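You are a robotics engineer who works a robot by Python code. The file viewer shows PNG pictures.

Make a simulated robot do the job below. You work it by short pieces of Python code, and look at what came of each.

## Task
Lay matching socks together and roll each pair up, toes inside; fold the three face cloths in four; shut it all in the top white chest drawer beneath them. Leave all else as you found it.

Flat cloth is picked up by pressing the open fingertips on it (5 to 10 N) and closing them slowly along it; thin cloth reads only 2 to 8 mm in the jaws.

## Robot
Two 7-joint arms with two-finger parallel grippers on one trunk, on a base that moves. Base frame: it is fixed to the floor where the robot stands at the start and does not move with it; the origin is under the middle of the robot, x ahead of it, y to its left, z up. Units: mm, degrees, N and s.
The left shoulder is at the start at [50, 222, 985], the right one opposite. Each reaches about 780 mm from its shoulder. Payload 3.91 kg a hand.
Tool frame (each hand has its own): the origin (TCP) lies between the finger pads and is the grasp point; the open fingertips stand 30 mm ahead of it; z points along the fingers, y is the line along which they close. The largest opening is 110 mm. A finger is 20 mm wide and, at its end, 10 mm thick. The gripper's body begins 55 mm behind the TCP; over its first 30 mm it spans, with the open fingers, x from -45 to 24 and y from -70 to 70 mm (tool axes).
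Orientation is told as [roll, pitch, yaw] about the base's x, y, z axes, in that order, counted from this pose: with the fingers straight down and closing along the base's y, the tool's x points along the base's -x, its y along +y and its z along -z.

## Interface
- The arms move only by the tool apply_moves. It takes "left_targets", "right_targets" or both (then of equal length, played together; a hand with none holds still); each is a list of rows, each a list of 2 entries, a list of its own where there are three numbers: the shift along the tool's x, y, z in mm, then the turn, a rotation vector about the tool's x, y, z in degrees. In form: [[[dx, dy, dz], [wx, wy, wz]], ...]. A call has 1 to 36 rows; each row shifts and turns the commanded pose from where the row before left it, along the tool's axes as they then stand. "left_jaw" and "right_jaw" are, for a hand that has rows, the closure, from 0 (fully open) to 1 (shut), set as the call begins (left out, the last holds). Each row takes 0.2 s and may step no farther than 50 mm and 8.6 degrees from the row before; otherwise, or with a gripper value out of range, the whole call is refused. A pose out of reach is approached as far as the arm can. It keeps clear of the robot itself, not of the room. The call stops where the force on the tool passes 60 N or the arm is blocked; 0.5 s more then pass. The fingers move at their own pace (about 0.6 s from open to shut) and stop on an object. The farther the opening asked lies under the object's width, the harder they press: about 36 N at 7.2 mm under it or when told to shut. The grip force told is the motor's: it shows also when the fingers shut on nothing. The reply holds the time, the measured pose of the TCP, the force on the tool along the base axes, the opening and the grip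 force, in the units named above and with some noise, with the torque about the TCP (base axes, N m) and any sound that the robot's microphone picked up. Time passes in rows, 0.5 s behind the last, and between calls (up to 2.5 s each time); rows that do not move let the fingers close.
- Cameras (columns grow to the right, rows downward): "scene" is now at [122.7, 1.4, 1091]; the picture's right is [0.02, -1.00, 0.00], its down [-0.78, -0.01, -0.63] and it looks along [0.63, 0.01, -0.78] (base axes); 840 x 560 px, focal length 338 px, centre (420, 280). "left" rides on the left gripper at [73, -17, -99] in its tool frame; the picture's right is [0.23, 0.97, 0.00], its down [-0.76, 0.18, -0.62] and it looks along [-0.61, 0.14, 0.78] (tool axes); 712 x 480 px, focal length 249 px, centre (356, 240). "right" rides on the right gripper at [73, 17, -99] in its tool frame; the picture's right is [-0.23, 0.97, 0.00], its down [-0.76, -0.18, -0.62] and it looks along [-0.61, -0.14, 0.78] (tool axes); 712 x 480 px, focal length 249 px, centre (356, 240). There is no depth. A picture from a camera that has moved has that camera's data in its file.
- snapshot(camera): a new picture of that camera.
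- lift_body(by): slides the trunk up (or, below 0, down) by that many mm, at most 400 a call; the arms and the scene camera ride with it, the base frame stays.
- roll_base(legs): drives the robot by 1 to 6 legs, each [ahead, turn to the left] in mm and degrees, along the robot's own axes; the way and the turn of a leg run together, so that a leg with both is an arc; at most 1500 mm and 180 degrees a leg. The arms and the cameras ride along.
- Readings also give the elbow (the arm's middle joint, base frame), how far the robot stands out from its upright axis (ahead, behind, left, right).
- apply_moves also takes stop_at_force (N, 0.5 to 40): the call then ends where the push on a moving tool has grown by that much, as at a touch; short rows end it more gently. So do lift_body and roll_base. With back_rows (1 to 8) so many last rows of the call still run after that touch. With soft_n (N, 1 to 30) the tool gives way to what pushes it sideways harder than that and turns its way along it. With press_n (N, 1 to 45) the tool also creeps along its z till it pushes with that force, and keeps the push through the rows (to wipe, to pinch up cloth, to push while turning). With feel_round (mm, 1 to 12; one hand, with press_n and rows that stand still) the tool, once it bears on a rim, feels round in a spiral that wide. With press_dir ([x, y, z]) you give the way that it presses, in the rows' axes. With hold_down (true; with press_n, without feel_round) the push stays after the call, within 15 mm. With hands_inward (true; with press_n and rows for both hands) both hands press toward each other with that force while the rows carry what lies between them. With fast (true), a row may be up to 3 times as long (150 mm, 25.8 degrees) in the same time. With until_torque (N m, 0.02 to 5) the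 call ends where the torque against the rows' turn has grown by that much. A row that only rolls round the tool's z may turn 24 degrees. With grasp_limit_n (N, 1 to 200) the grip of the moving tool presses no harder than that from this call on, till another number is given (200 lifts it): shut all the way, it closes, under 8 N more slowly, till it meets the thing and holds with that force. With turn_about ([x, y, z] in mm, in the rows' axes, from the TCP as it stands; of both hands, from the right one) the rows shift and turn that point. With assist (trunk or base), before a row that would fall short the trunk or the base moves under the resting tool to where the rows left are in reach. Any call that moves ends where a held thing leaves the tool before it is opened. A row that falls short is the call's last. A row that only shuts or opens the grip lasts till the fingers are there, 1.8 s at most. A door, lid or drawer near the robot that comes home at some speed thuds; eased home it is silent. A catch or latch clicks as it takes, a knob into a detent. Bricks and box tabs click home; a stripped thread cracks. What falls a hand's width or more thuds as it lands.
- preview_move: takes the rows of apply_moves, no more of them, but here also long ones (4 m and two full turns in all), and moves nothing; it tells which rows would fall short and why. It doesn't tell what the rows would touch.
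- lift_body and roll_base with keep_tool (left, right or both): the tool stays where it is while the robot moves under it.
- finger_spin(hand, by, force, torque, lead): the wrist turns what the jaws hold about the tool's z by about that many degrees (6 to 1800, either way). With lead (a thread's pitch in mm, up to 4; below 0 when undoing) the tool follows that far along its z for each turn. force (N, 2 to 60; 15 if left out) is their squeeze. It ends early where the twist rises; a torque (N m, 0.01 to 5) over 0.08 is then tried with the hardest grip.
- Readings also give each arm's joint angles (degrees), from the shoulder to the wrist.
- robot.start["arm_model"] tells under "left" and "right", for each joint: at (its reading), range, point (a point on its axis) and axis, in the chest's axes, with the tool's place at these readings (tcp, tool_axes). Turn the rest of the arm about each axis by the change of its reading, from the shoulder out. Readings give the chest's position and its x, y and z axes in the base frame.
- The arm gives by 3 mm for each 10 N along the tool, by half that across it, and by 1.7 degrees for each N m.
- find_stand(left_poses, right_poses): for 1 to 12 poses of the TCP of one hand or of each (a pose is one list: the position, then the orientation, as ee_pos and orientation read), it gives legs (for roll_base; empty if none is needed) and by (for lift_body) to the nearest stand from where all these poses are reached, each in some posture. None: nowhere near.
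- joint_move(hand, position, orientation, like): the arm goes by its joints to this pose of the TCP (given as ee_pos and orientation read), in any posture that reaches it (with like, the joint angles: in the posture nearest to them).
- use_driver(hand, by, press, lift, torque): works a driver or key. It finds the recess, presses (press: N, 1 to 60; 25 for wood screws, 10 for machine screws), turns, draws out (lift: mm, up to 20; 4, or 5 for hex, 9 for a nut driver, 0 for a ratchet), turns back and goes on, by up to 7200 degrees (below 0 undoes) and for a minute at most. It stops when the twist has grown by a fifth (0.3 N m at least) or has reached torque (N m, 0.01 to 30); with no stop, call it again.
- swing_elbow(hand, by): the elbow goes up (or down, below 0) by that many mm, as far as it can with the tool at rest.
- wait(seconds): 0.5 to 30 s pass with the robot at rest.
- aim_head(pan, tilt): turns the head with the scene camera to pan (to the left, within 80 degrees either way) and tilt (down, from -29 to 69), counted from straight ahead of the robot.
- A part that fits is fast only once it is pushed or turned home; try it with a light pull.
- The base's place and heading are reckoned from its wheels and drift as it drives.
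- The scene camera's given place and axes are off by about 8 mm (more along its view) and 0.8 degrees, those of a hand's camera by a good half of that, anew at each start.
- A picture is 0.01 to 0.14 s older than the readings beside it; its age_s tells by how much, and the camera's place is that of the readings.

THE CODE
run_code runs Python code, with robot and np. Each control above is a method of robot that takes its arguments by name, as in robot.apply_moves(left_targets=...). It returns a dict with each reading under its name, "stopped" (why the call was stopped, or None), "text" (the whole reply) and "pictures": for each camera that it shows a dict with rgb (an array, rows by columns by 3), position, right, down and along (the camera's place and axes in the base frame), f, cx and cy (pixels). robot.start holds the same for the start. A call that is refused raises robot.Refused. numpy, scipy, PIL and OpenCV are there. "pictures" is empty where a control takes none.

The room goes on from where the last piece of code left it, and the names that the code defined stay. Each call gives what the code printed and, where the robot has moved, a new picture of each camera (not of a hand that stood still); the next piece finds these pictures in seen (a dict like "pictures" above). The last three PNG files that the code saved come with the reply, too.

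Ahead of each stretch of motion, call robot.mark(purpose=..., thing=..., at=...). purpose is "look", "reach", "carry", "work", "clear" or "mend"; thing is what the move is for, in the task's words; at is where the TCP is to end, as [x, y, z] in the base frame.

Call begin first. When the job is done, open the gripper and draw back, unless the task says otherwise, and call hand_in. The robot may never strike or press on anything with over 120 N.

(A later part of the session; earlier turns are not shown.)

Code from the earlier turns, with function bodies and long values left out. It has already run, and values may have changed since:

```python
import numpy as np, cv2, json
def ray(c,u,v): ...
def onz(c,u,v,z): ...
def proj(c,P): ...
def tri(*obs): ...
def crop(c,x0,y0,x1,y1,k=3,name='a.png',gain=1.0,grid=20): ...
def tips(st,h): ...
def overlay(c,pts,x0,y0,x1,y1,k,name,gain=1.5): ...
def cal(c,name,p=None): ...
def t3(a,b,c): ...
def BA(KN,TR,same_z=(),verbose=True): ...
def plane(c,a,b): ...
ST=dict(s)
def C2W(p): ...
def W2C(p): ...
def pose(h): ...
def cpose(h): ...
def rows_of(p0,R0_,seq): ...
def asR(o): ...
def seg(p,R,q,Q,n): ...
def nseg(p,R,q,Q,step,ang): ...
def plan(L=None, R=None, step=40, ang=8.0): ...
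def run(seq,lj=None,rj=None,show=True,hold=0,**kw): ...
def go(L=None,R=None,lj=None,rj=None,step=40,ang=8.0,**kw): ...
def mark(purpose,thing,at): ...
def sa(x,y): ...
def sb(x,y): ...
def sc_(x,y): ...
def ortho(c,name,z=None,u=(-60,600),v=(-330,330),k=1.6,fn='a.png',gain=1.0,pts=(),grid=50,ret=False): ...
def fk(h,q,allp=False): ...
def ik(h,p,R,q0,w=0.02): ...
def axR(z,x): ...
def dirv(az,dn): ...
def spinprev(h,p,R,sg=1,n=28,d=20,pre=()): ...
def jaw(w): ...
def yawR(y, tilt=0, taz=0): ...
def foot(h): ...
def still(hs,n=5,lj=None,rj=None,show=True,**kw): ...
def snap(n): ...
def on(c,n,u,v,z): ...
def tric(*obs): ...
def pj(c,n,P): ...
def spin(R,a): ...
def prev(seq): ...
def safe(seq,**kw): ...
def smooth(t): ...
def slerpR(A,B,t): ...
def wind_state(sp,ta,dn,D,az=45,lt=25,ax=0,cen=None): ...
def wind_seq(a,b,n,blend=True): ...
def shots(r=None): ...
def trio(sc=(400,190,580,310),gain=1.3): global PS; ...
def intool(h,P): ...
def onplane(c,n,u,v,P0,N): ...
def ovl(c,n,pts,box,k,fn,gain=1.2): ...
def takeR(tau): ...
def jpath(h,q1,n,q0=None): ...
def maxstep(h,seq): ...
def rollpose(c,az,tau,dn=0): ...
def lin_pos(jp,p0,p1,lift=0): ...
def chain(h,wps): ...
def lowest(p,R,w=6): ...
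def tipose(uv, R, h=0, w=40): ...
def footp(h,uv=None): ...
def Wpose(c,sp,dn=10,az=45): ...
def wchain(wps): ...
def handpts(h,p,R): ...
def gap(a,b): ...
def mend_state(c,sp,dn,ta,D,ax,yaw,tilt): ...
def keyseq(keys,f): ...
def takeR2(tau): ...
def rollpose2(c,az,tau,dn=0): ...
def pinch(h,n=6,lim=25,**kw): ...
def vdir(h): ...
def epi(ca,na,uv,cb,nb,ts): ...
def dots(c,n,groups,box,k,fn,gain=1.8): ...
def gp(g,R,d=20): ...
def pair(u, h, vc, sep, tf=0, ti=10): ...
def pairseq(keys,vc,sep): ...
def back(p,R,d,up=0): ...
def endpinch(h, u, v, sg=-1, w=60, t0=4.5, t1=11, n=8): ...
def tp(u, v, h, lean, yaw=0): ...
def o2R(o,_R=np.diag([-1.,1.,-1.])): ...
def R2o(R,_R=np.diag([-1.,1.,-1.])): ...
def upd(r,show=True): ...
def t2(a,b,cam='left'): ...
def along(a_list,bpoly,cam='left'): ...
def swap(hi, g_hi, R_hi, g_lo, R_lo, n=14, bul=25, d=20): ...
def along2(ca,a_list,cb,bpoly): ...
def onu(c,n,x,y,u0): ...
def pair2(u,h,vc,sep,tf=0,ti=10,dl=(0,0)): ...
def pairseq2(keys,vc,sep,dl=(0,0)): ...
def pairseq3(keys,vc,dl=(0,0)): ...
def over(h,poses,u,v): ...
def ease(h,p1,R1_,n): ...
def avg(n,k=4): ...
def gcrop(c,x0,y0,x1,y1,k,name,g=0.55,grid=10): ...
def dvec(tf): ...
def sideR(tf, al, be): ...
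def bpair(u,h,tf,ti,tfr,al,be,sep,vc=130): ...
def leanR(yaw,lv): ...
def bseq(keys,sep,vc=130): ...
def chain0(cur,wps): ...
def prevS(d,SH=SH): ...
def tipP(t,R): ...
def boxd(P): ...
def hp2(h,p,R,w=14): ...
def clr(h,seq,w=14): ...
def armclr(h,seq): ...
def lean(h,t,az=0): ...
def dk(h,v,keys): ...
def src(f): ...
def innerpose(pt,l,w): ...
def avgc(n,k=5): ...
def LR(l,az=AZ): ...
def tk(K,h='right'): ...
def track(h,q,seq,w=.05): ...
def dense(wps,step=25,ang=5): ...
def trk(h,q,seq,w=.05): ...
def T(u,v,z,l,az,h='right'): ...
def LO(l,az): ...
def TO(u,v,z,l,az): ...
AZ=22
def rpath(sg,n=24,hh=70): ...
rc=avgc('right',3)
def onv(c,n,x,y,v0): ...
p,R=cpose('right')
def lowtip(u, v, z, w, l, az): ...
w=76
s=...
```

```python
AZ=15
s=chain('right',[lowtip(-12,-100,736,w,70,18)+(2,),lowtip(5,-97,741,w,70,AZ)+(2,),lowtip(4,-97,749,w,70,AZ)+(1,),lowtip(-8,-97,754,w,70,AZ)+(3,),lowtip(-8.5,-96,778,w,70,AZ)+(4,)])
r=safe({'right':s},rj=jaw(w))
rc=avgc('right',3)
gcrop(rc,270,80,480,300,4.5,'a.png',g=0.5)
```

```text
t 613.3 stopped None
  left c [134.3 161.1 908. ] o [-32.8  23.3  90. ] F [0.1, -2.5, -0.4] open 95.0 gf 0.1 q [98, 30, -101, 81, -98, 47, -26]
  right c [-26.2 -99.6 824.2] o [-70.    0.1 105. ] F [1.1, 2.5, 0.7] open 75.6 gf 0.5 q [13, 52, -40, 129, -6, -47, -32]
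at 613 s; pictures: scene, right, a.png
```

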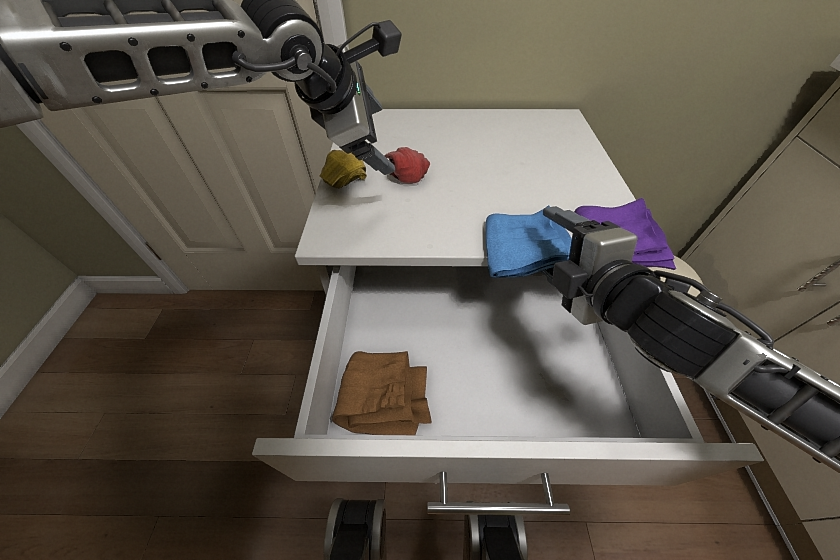

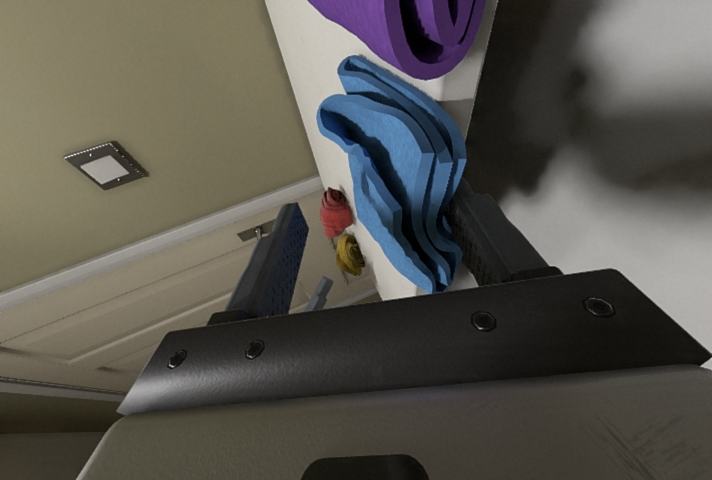

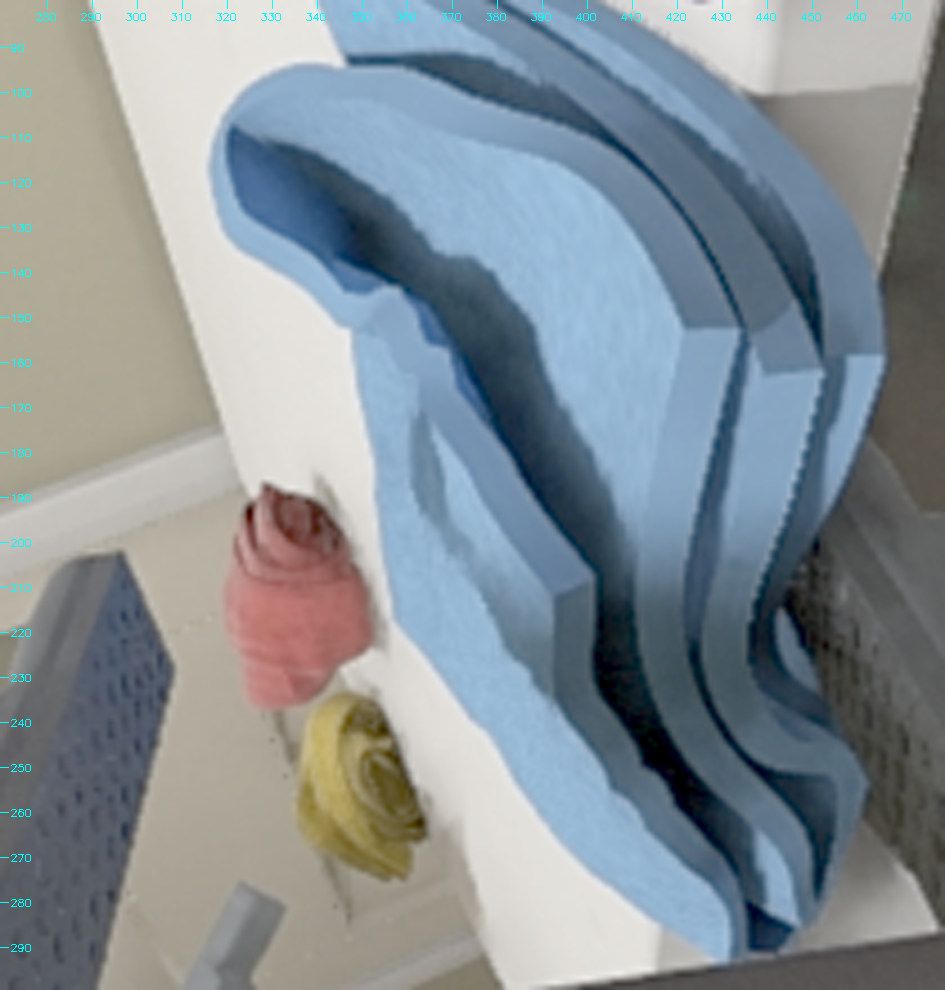

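```python
p,R=cpose('right');w=ST['right_opening']
for x in (10,-10):
    print(x,[np.round(pj(rc,'right',p+R@np.array([x,w/2,z])),0).tolist() for z in (30,20,10,0)],(p+R@np.array([x,w/2,30])).round(1))
for nm,xy,v0 in [('L4',(463,158),-128),('L3',(447,162),-131),('L2',(429,152),-131),('L1',(398,209),-107),('L4@-108',(447,197),-108),('L4@-90',(438,222),-90)]:
    P=onv(rc,'right',*xy,v0);print(nm,P.round(1),(R.T@(P-p)).round(1))
```

```text
10 [[438.0, 166.0], [443.0, 174.0], [450.0, 184.0], [457.0, 195.0]] [  -8.8 -105.4  778.4]
-10 [[439.0, 200.0], [444.0, 209.0], [450.0, 220.0], [456.0, 232.0]] [-14.  -86.1 778.4]
L4 [ -33.3 -128.   787.2] [25.5 39.6 -0.7]
L3 [ -35.2 -131.   795.9] [27.9 32.4 -6.2]
L2 [ -26.9 -131.   797.8] [30.1 27.8  0.8]
L1 [ -26.5 -107.   810.5] [ 7.  13.6  2.6]
L4@-108 [ -31.6 -108.   789.4] [ 6.6 35.3  5. ]
L4@-90 [-29.9 -90.  790.1] [-10.3  32.4  10.6]
at 613 s; pictures: none, as the robot has not moved
```

```python
p,R=cpose('right')
r=run({'right':chain('right',[(p+R@np.array([0,17,1.]),R,1)])},rj=jaw(24),show=False)
r=still(['right'],4,rj=1,grasp_limit_n=25)
rc=avgc('right',3)
gcrop(rc,270,80,480,300,4.5,'a.png',g=0.5)
```

```text
t 615.5 stopped None
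  left c [134.3 161.1 908. ] o [-32.8  23.3  90. ] F [0.1, -2.5, -0.3] open 95.0 gf 0.0 q [98, 30, -101, 81, -98, 47, -26]
  right c [ -30.6 -100.6  807.7] o [-70.    0.1 105. ] F [1.1, 2.0, 0.5] open 10.8 gf 21.2 q [10, 51, -40, 128, -9, -45, -31]
at 616 s; pictures: scene, right, a.png
```

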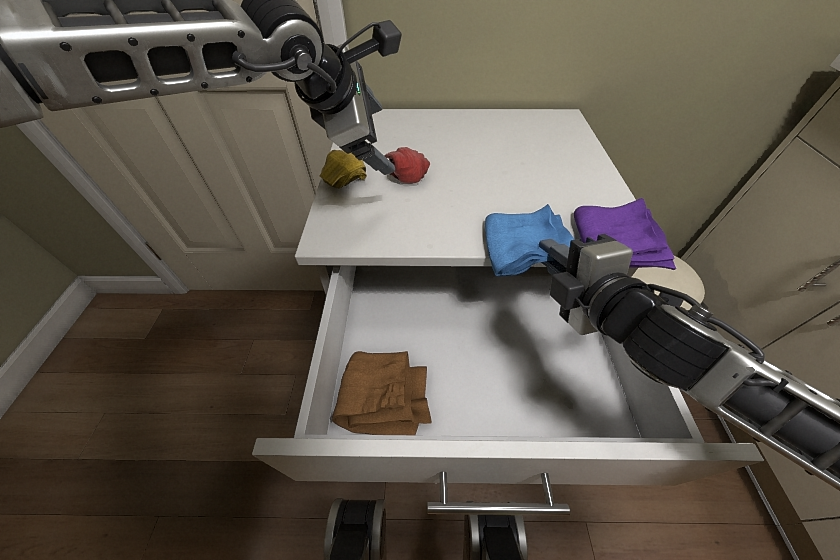

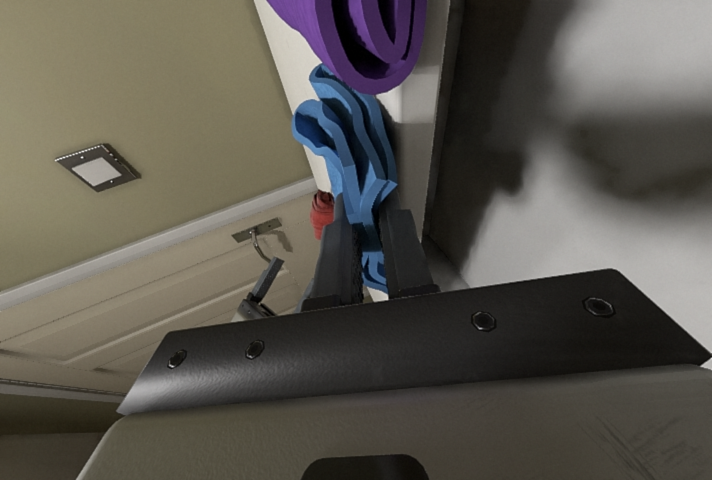

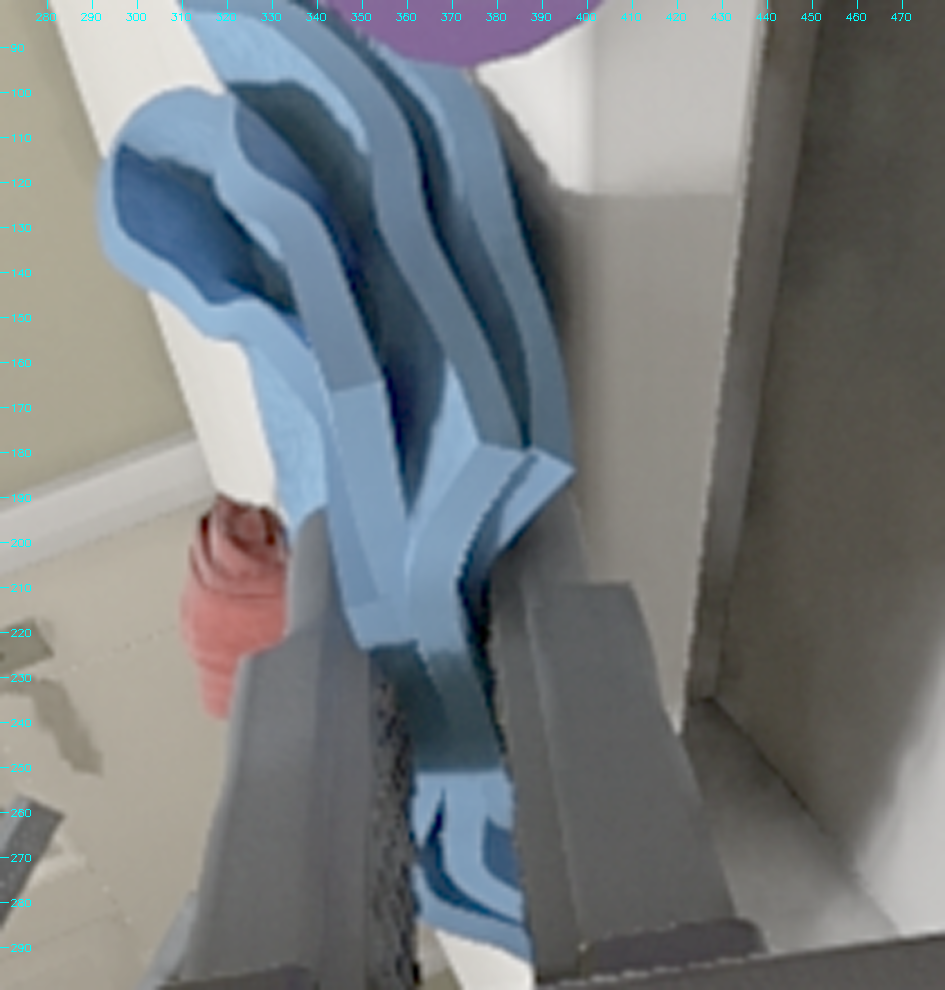

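```python
K=[(10,-83,845,58,AZ,4),(24,-66,900,42,AZ,4),(20,-45,945,32,AZ,4),(-25,0,950,28,AZ,4),(-62,50,925,26,AZ,4)]
s=chain('right',[TO(*k[:5])+(k[5],) for k in K])
mark('carry','blue face cloth',TO(-128,-22,642,18,AZ)[0])
print(maxstep('right',s))
r=safe({'right':s})
rc=avgc('right',2);sc=avgc('scene',2);lc=avgc('left',2)
gcrop(rc,230,60,500,300,4,'a.png',g=0.6)
```

```text
(np.float64(16.725310831675646), np.float64(4.000000000000001))
t 619.9 stopped None
  left c [134.3 161.2 908.1] o [-32.8  23.3  90. ] F [2.1, -1.9, -0.8] open 95.0 gf 0.1 q [98, 30, -101, 81, -98, 47, -26]
  right c [-74.6  47.1 952.1] o [-25.7   0.1 105.1] F [0.0, 1.9, 1.1] open 10.8 gf 20.7 q [86, 24, -71, 118, 70, -100, -18]
at 620 s; pictures: scene, right, a.png
```

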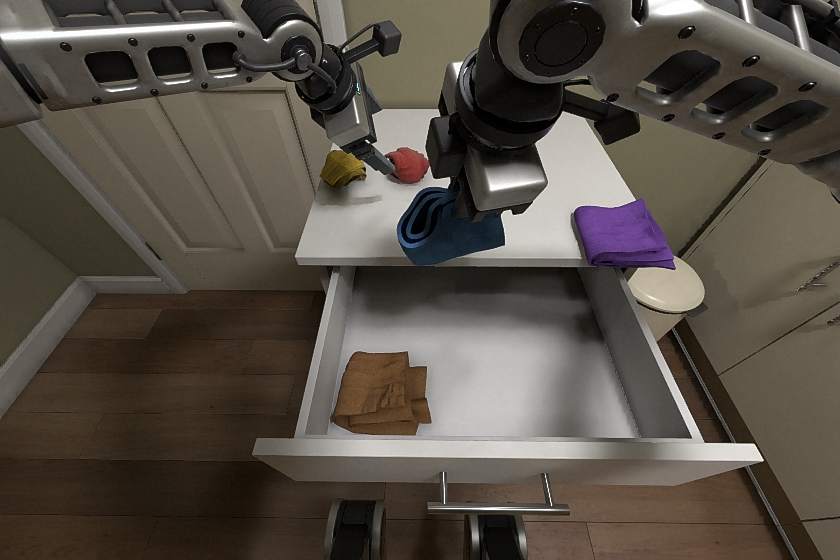

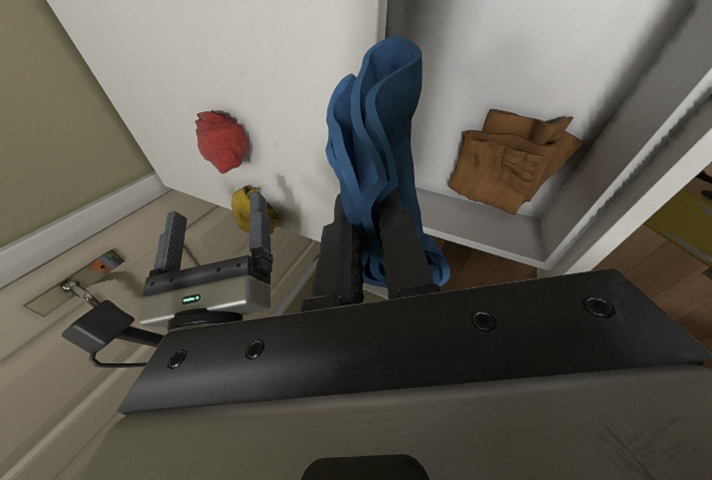

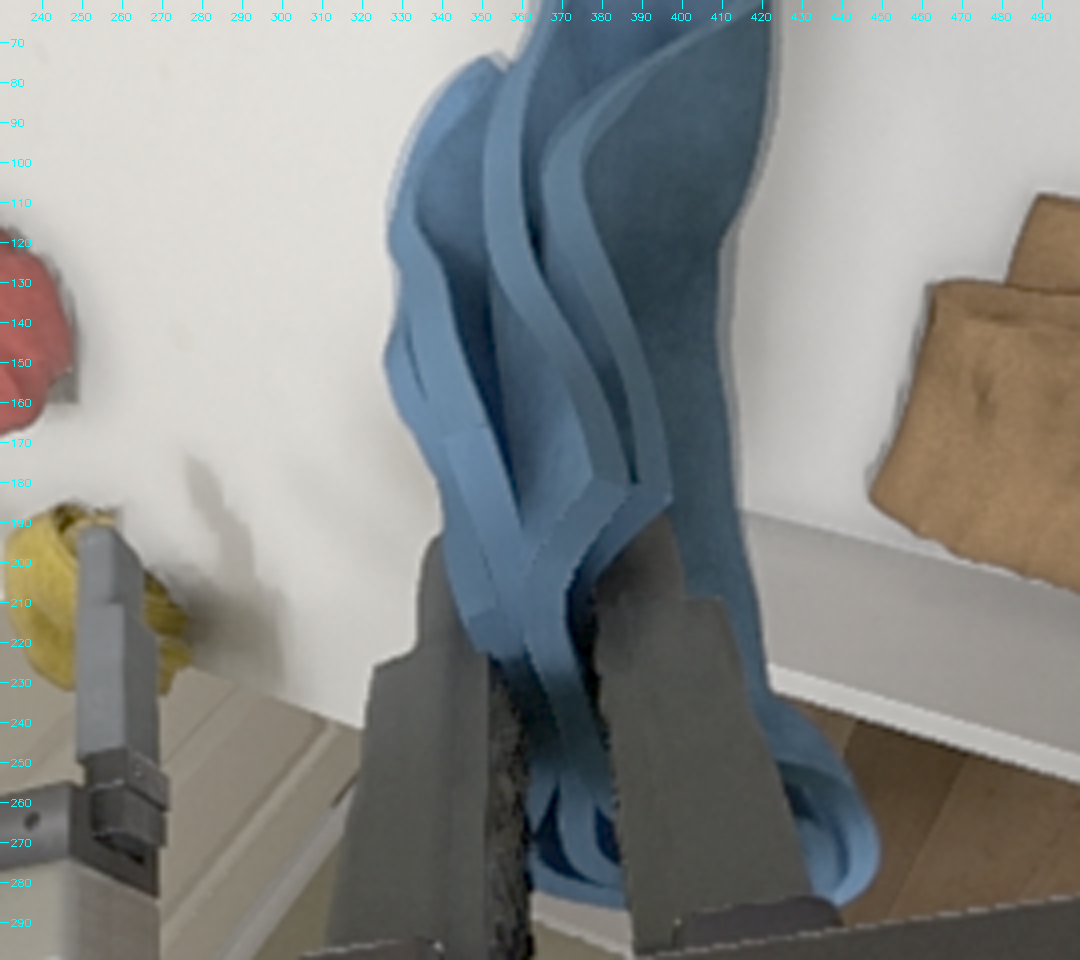

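```python
p,R=cpose('right');t=p+30*R[:,2];print(t)
for nm,a,b in [('front-left',(420,265),(447,277)),('low far-right',(505,245),(415,50))]:
    P=tric((sc,'scene',*a),(rc,'right',*b));print(nm,P,P[0]-t)
gcrop(lc,430,0,712,260,3.5,'a.png',g=0.7)
gcrop(sc,385,170,525,280,7,'b.png',g=0.5)
print('right wall top',[ (z,on(sc,'scene',706,437,z).round(),on(sc,'scene',694,437,z).round()) for z in (710,720)])
```

```text
[-62.1  50.5 925.1]
front-left (array([-123.6,   96. ,  909.1]), [11.7, 11.7]) [-61.6  45.5 -16. ]
low far-right (array([-62.9, -10.3, 865.6]), [2.7, 2.7]) [ -0.8 -60.8 -59.4]
right wall top [(710, array([-241., -263.,  710.]), array([-241., -248.,  710.])), (720, array([-243., -255.,  720.]), array([-244., -241.,  720.]))]
at 620 s; pictures: a.png, b.png
```

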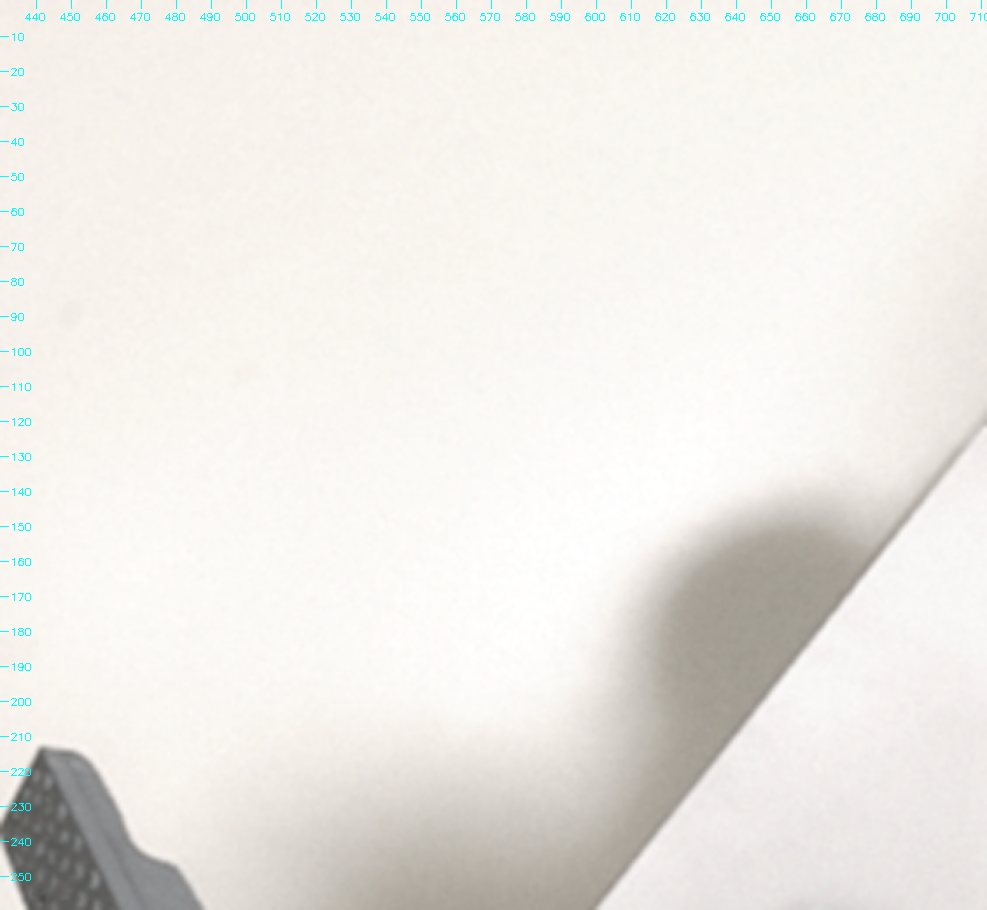

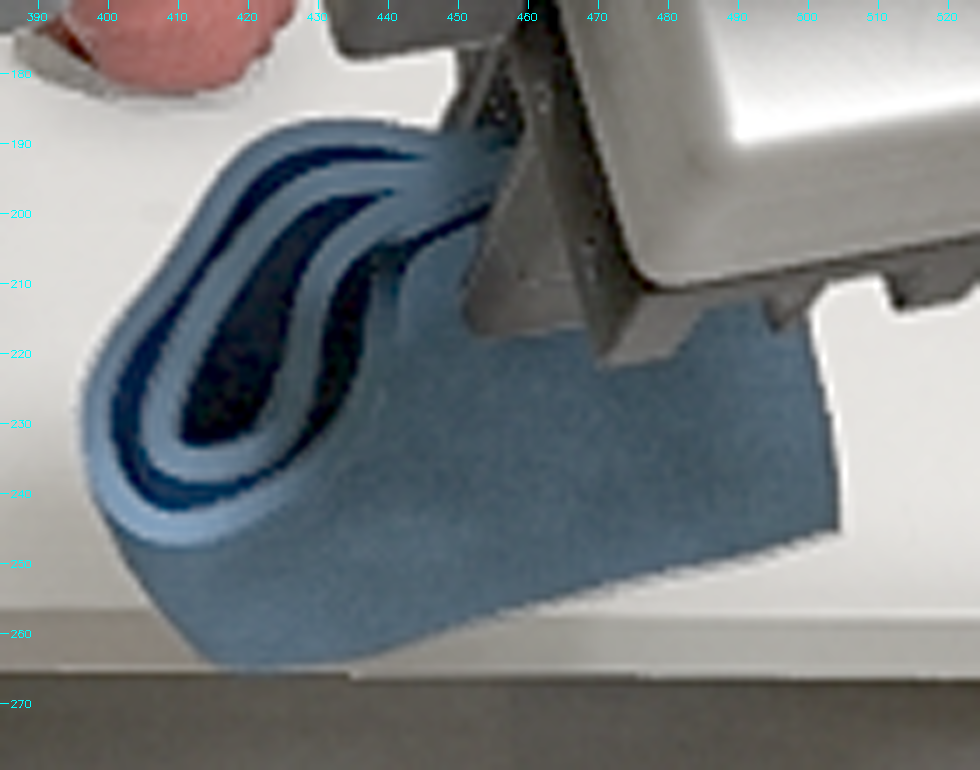

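```python
K=[(-52,48,850,26,AZ,3),(-44,48,770,26,AZ,3),(-42,48,728,26,AZ,2),(-54,36,706,25,AZ,2),(-76,12,682,23,AZ,3),(-100,-14,662,21,AZ,3),(-122,-38,650,18,12,3)]
s=chain('right',[TO(*k[:5])+(k[5],) for k in K])
print(clr('right',s),armclr('right',s),maxstep('right',s))
if min(clr('right',s).values())>=9:
    r=safe({'right':s})
rc=avgc('right',2);sc=avgc('scene',2)
gcrop(rc,200,40,500,300,3.6,'a.png',g=0.6)
gcrop(sc,400,290,560,420,6,'b.png',g=0.55)
```

```text
{'panel': 21, 'fwall': 20, 'lwall': 169, 'rwall': 94, 'slab': 19, 'handle': 63} (124, array([ 57.,  42., -95., 120.,  37., -74., -16.]), array([-245., -329.,  921.])) (np.float64(26.799668322989117), np.float64(1.4141327787930706))
t 624.6 stopped None
  left c [134.3 161.2 908. ] o [-32.8  23.3  90. ] F [2.2, -2.2, -0.2] open 95.0 gf 0.1 q [98, 30, -101, 81, -98, 47, -26]
  right c [-130.5  -39.4  678. ] o [-18.1  -0.4 102. ] F [1.7, 0.9, 0.5] open 10.8 gf 20.5 q [56, 43, -94, 120, 37, -74, -17]
at 625 s; pictures: scene, right, a.png, b.png
```

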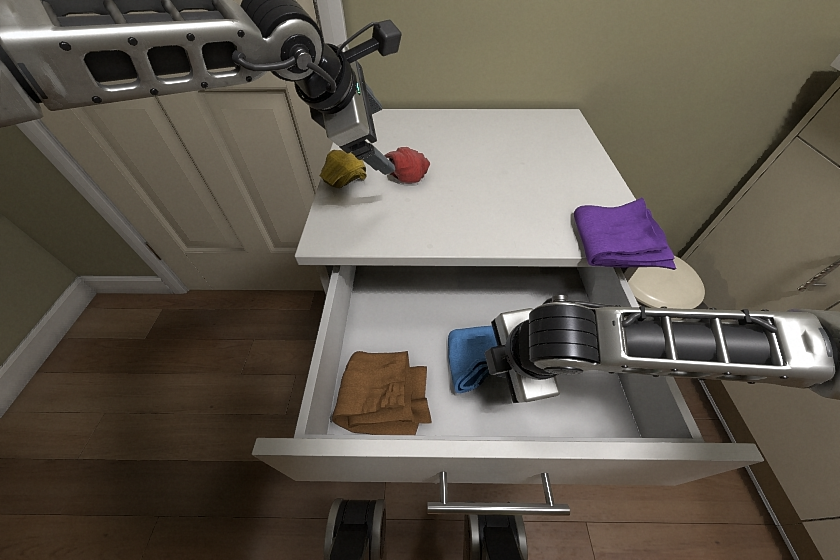

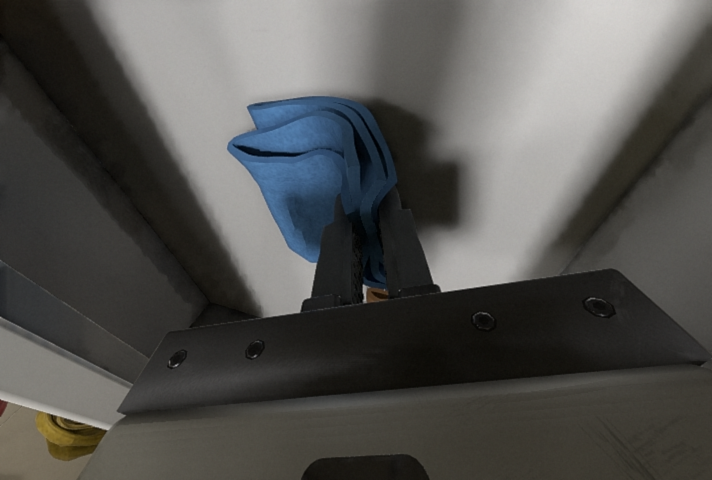

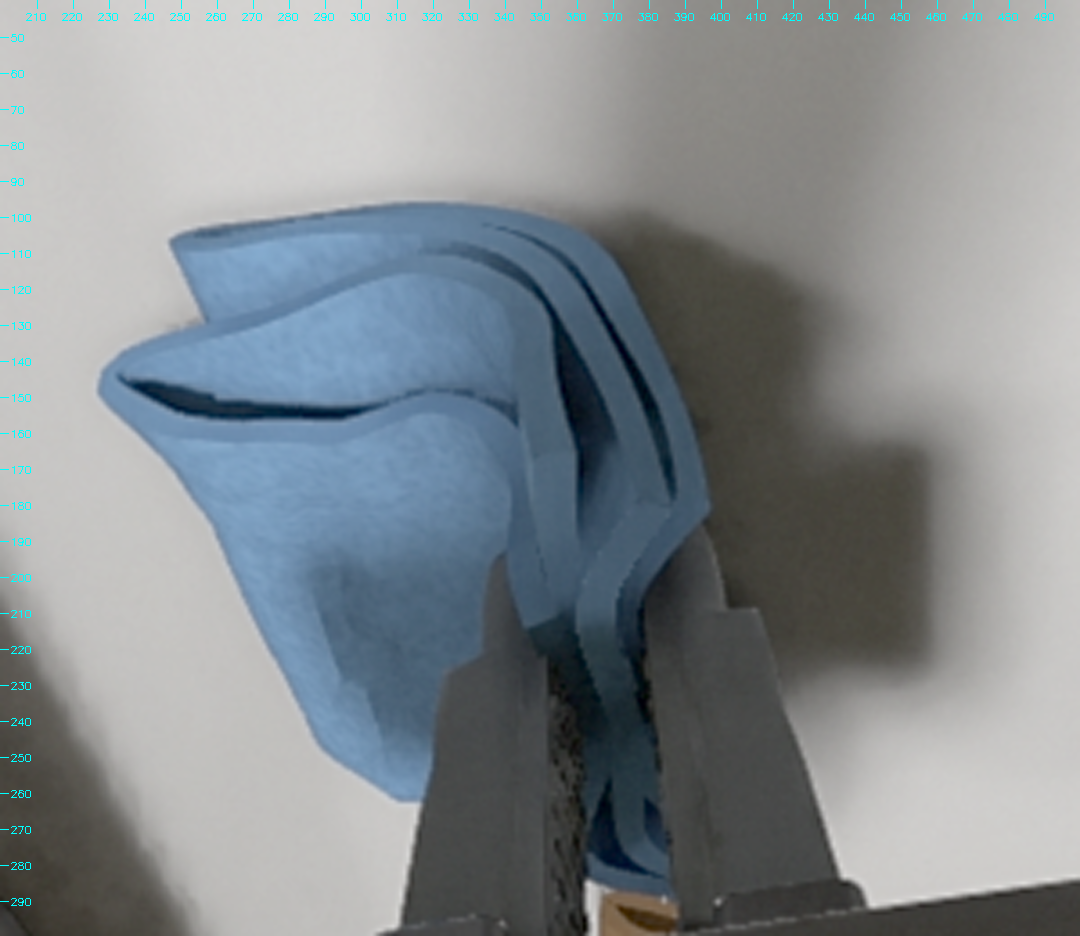

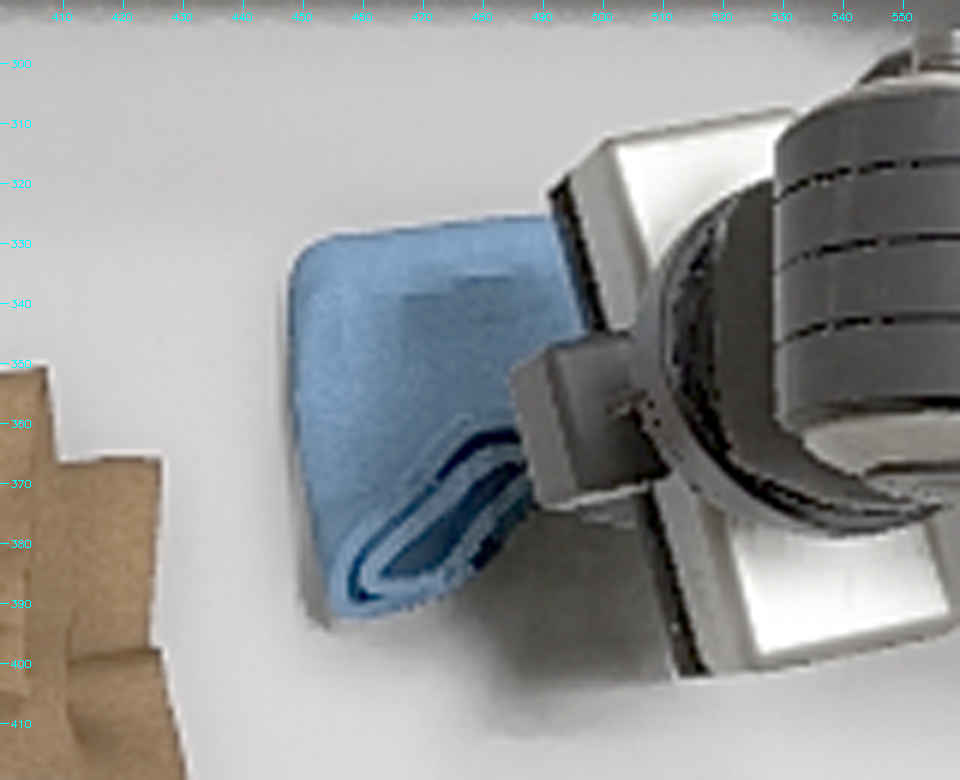

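```python
s=chain('right',[TO(-131,-41,639,16,10)+(3,)])
print(clr('right',s))
r=run({'right':s},show=False)
K=[(-136,-42,641,13,10,2),(-143,-44,655,9,10,2),(-146,-48,700,7,10,2),(-135,-75,770,12,10,3),(-120,-130,830,28,10,4)]
s=chain('right',[TO(*k[:5])+(k[5],) for k in K])
print(clr('right',s,44))
mark('clear','blue face cloth',s[-1][0])
r=safe({'right':s},rj=jaw(44),grasp_limit_n=200)
rc=avgc('right',3);sc=avgc('scene',3)
gcrop(sc,420,300,560,420,7,'b.png',g=0.55)
ortho(rc,'right',z=630,u=(-220,0),v=(-130,90),k=4,fn='c.png',gain=1.4,grid=20)
```

```text
{'panel': 16, 'fwall': 13, 'lwall': 219, 'rwall': 93, 'slab': 73, 'handle': 54}
{'panel': 17, 'fwall': 14, 'lwall': 221, 'rwall': 93, 'slab': 77, 'handle': 55}
PREVIEW: right hand would fall short: row 13 (row 13: joint 4 at its end (1 is at the shoulder); short by 4.0 mm and 1.0 degrees; the last pose is in reach with the trunk moved by 50.0 mm; with assist the robot looks for a place from which the rows are in reach)
Traceback (most recent call last):
  File "code250", line 9, in <module>
    r=safe({'right':s},rj=jaw(44),grasp_limit_n=200)
  File "code21", line 13, in safe
    if not prev(seq): raise RuntimeError('preview fell short; nothing moved')
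                      ^^^^^^^^^^^^^^^^^^^^^^^^^^^^^^^^^^^^^^^^^^^^^^^^^^^^^^^
RuntimeError: preview fell short; nothing moved
at 626 s; pictures: scene, right
```

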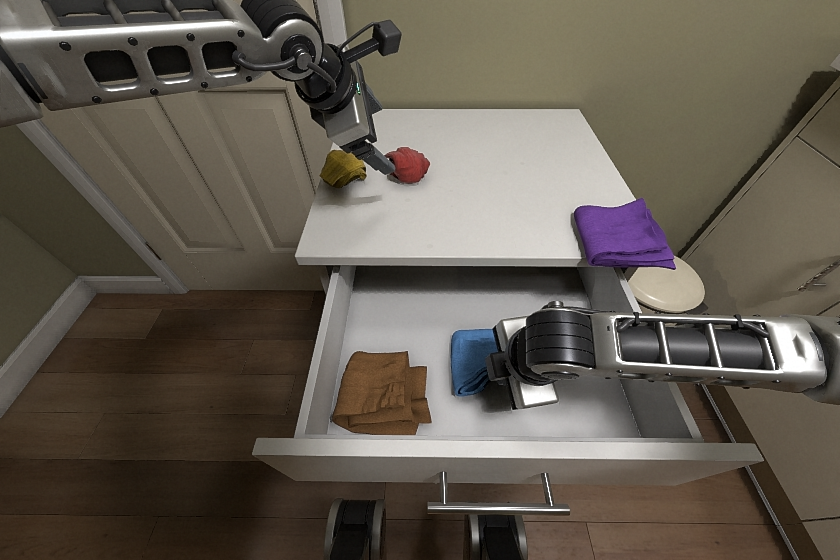

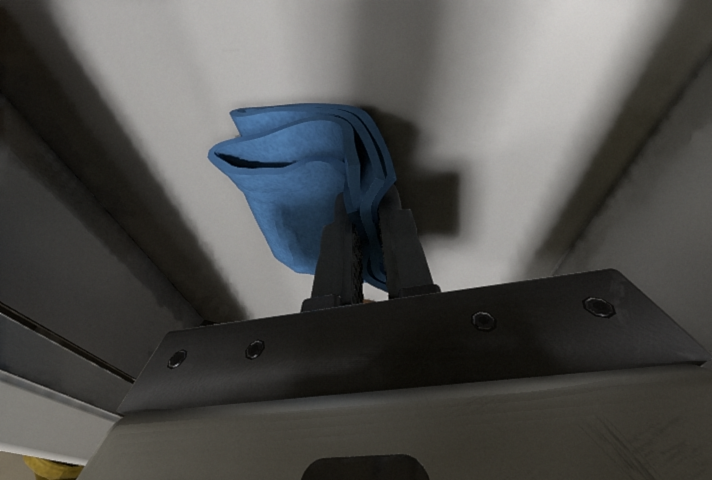

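```python
K=[(-136,-42,641,13,10,2),(-143,-44,655,9,10,2),(-146,-48,700,7,10,2),(-118,-72,780,12,10,3)]
s=chain('right',[TO(*k[:5])+(k[5],) for k in K])
K2=[(-80,-150,835,34,10,5),(-66,-205,828,52,9,4),(-58,-236,806,66,8,4)]
s2=chain0(s[-1],[TO(*k[:5])+(k[5],) for k in K2])
print(clr('right',s,44),clr('right',s2,60),prev({'right':s+s2}))
mark('clear','blue face cloth',s[-1][0])
r=safe({'right':s},rj=jaw(44),grasp_limit_n=200,show=False)
rc0=avgc('right',2)
ortho(rc0,'right',z=630,u=(-220,0),v=(-130,90),k=4,fn='c.png',gain=1.6,grid=20)
mark('reach','purple face cloth',s2[-1][0])
r=safe({'right':s2},rj=jaw(58))
rc=avgc('right',3);sc=avgc('scene',3)
gcrop(sc,420,300,560,420,7,'b.png',g=0.55)
gcrop(rc,220,60,480,320,4,'a.png',g=0.5)
```

```text
{'panel': 17, 'fwall': 14, 'lwall': 221, 'rwall': 93, 'slab': 77, 'handle': 55} {'panel': 58, 'fwall': 83, 'lwall': 312, 'rwall': 44, 'slab': 56, 'handle': 162} True
t 630.9 stopped None
  left c [134.3 161.2 908.1] o [-32.8  23.3  90. ] F [2.7, -2.4, -0.1] open 95.0 gf 0.1 q [98, 30, -101, 81, -98, 47, -26]
  right c [ -85.4 -239.2  817.6] o [-65.8   0.1  97.9] F [0.7, 4.1, 1.1] open 57.6 gf 0.1 q [52, 92, -92, 134, -26, -37, 16]
at 631 s; pictures: scene, right, c.png, b.png, a.png
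```

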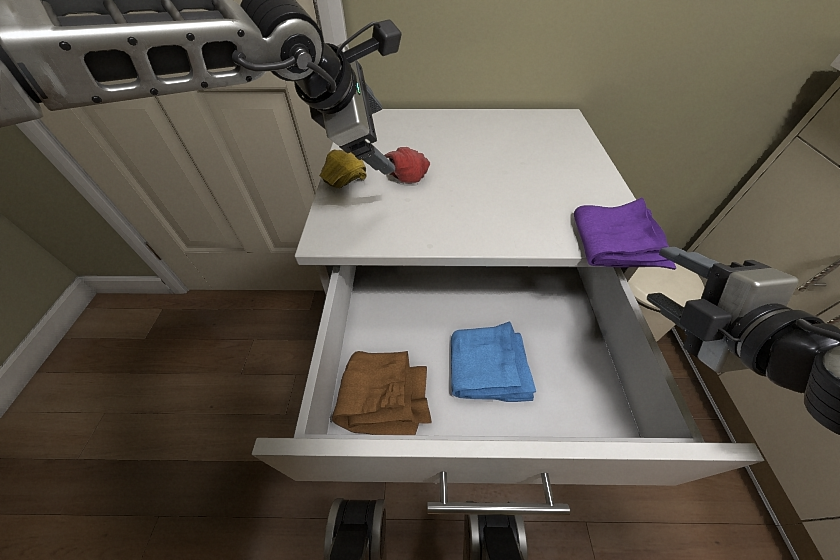

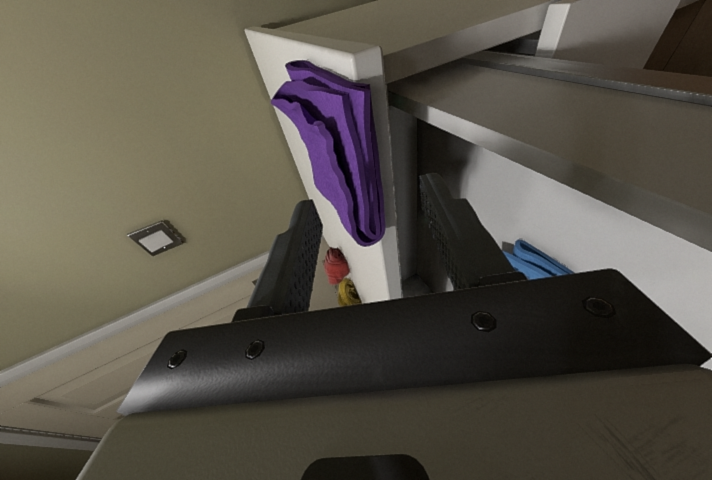

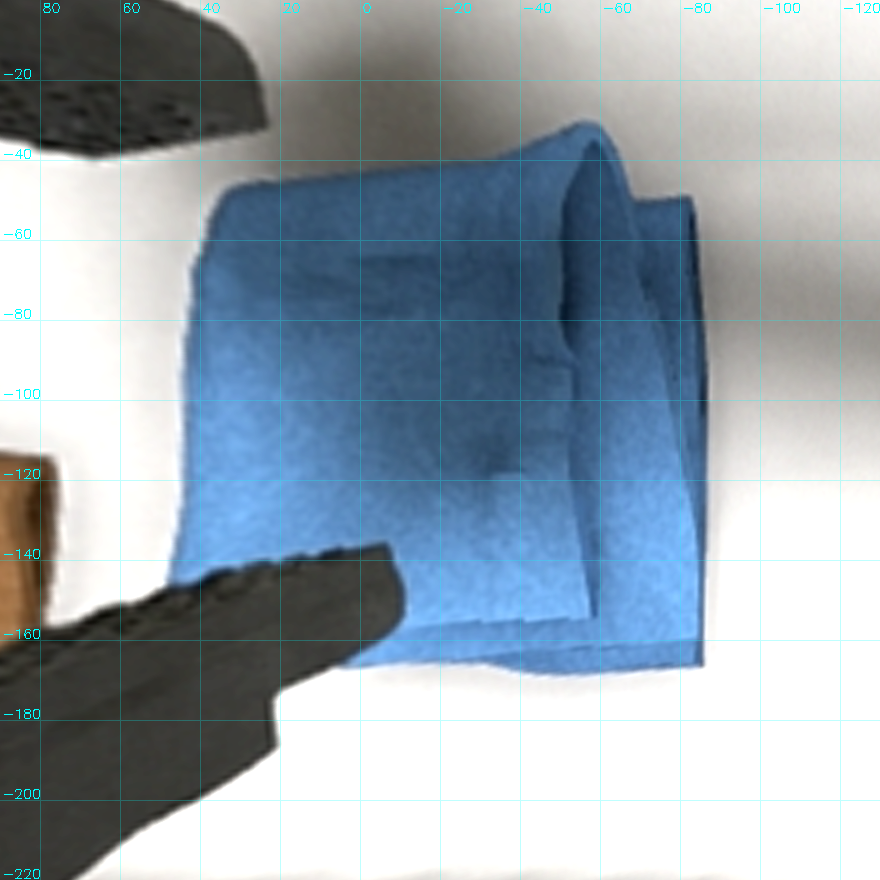

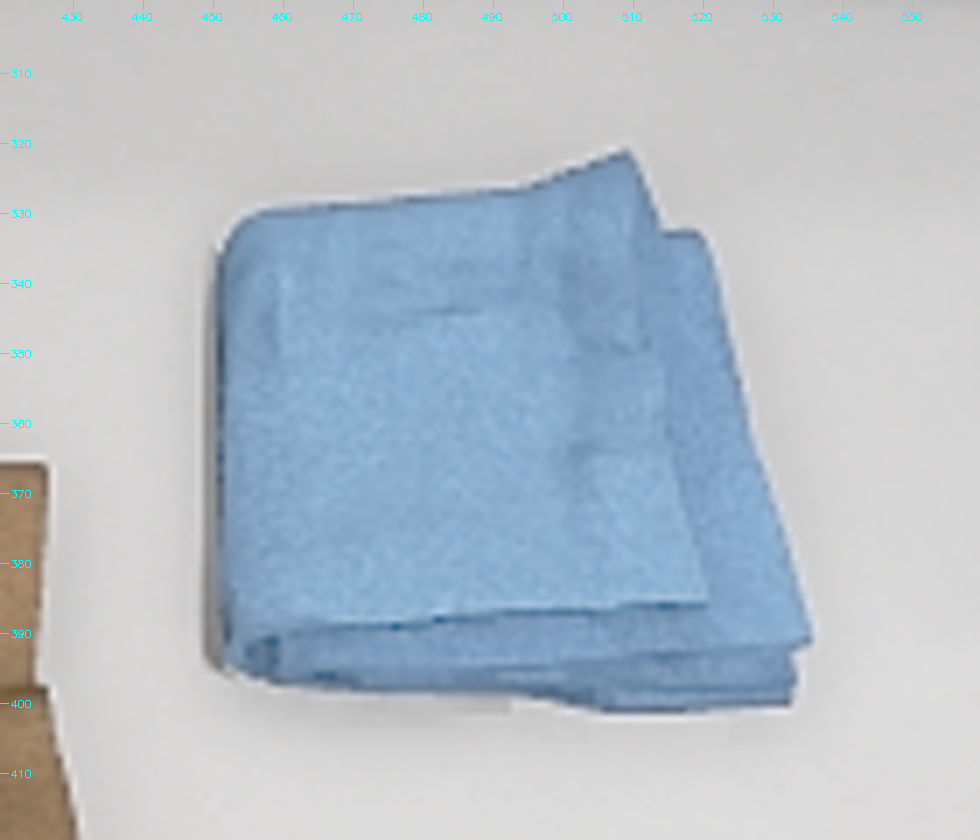

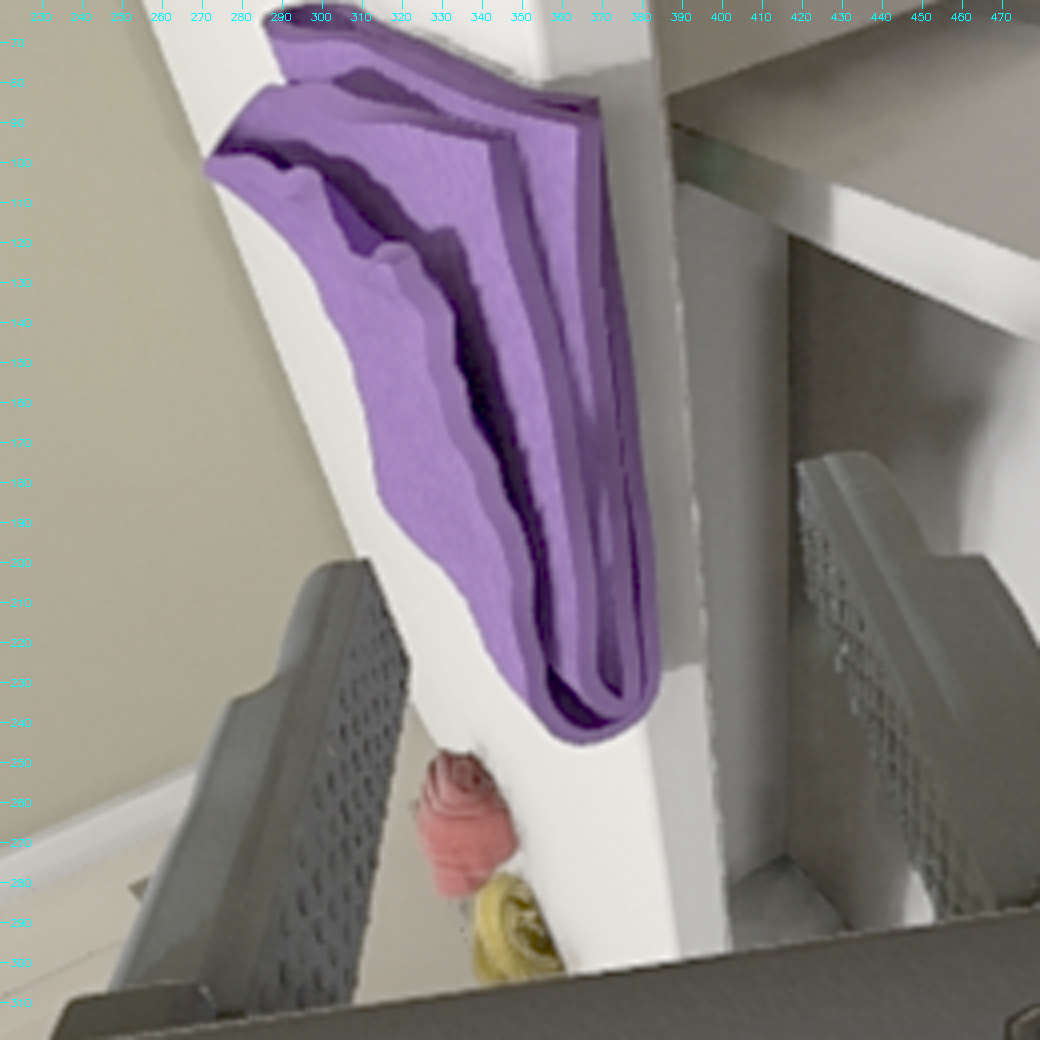

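```python
for nm,a,b in [('L1a',(657,250),(318,123)),('L1b',(667,247),(318,123)),('L2',(673,259),(343,96)),('L3',(675,268.5),(365,91)),('fold',(589,259),(366,244))]:
    print(nm,tric((sc,'scene',*a),(rc,'right',*b)))
for nm,xy,v0 in [('L1@-245',(330,150),-245),('L1@-220',(345,185),-220),('L2@-245',(356,150),-245),('L4@-245',(376,150),-245),('L4c',(369,84),-280),('slab corner',(354,50),-287),('wall top in',(420,119),-241)]:
    print(nm,onv(rc,'right',*xy,v0).round(1))
gcrop(sc,565,185,700,290,7,'b.png',g=0.6)
```

```text
L1a (array([  -4.2, -258.5,  802.6]), [6.3, 6.3])
L1b (array([  -9.6, -263.5,  808.4]), [1.2, 1.2])
L2 (array([ -19.3, -276. ,  793.3]), [0.9, 0.9])
L3 (array([ -30.6, -278.2,  785.1]), [0.8, 0.8])
fold (array([ -19. , -154.8,  795.8]), [3.5, 3.5])
L1@-245 [  -7.7 -245.   806.1]
L1@-220 [ -14.5 -220.   803.7]
L2@-245 [ -20.7 -245.   793. ]
L4@-245 [ -30.1 -245.   783.6]
L4c [ -26.7 -280.   781.3]
slab corner [  27.3 -287.   763.2]
wall top in [  -5.2 -241.   733.3]
at 631 s; pictures: b.png
```

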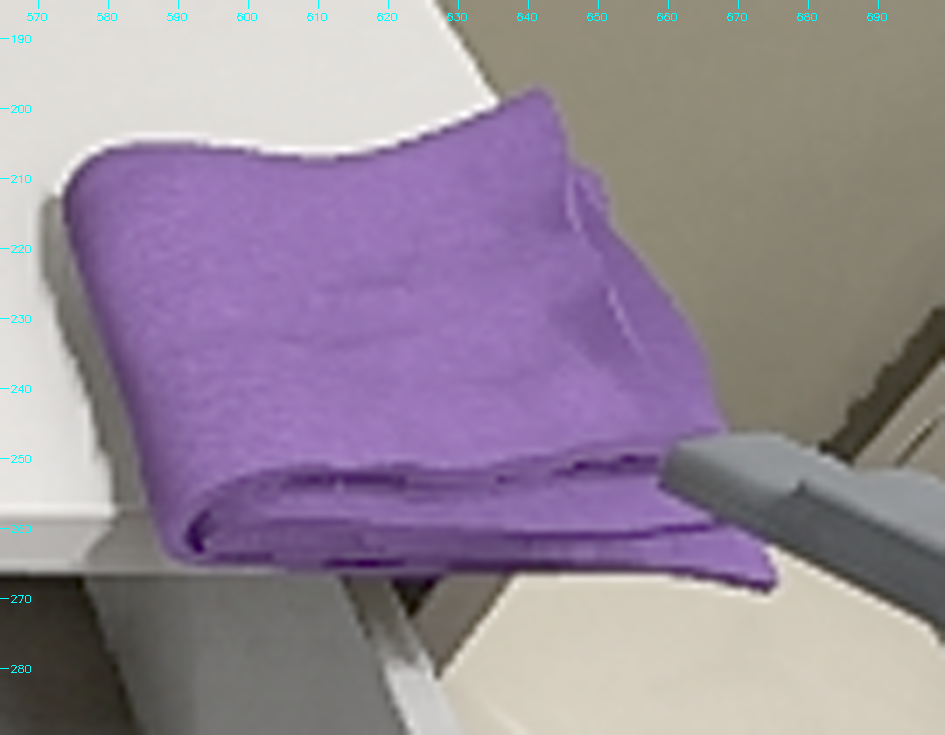

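```python
def plane(c,n,a,b):
    P0=on(c,n,*a,600.);P1=on(c,n,*a,750.);P2=on(c,n,*b,600.);N=np.cross(P1-P0,P2-P0);return P0,N/np.linalg.norm(N)
gcrop(sc,590,250,740,460,5,'b.png',g=0.7)
gcrop(rc,380,20,712,290,3,'a.png',g=0.6)
```

```text
at 631 s; pictures: b.png, a.png
```

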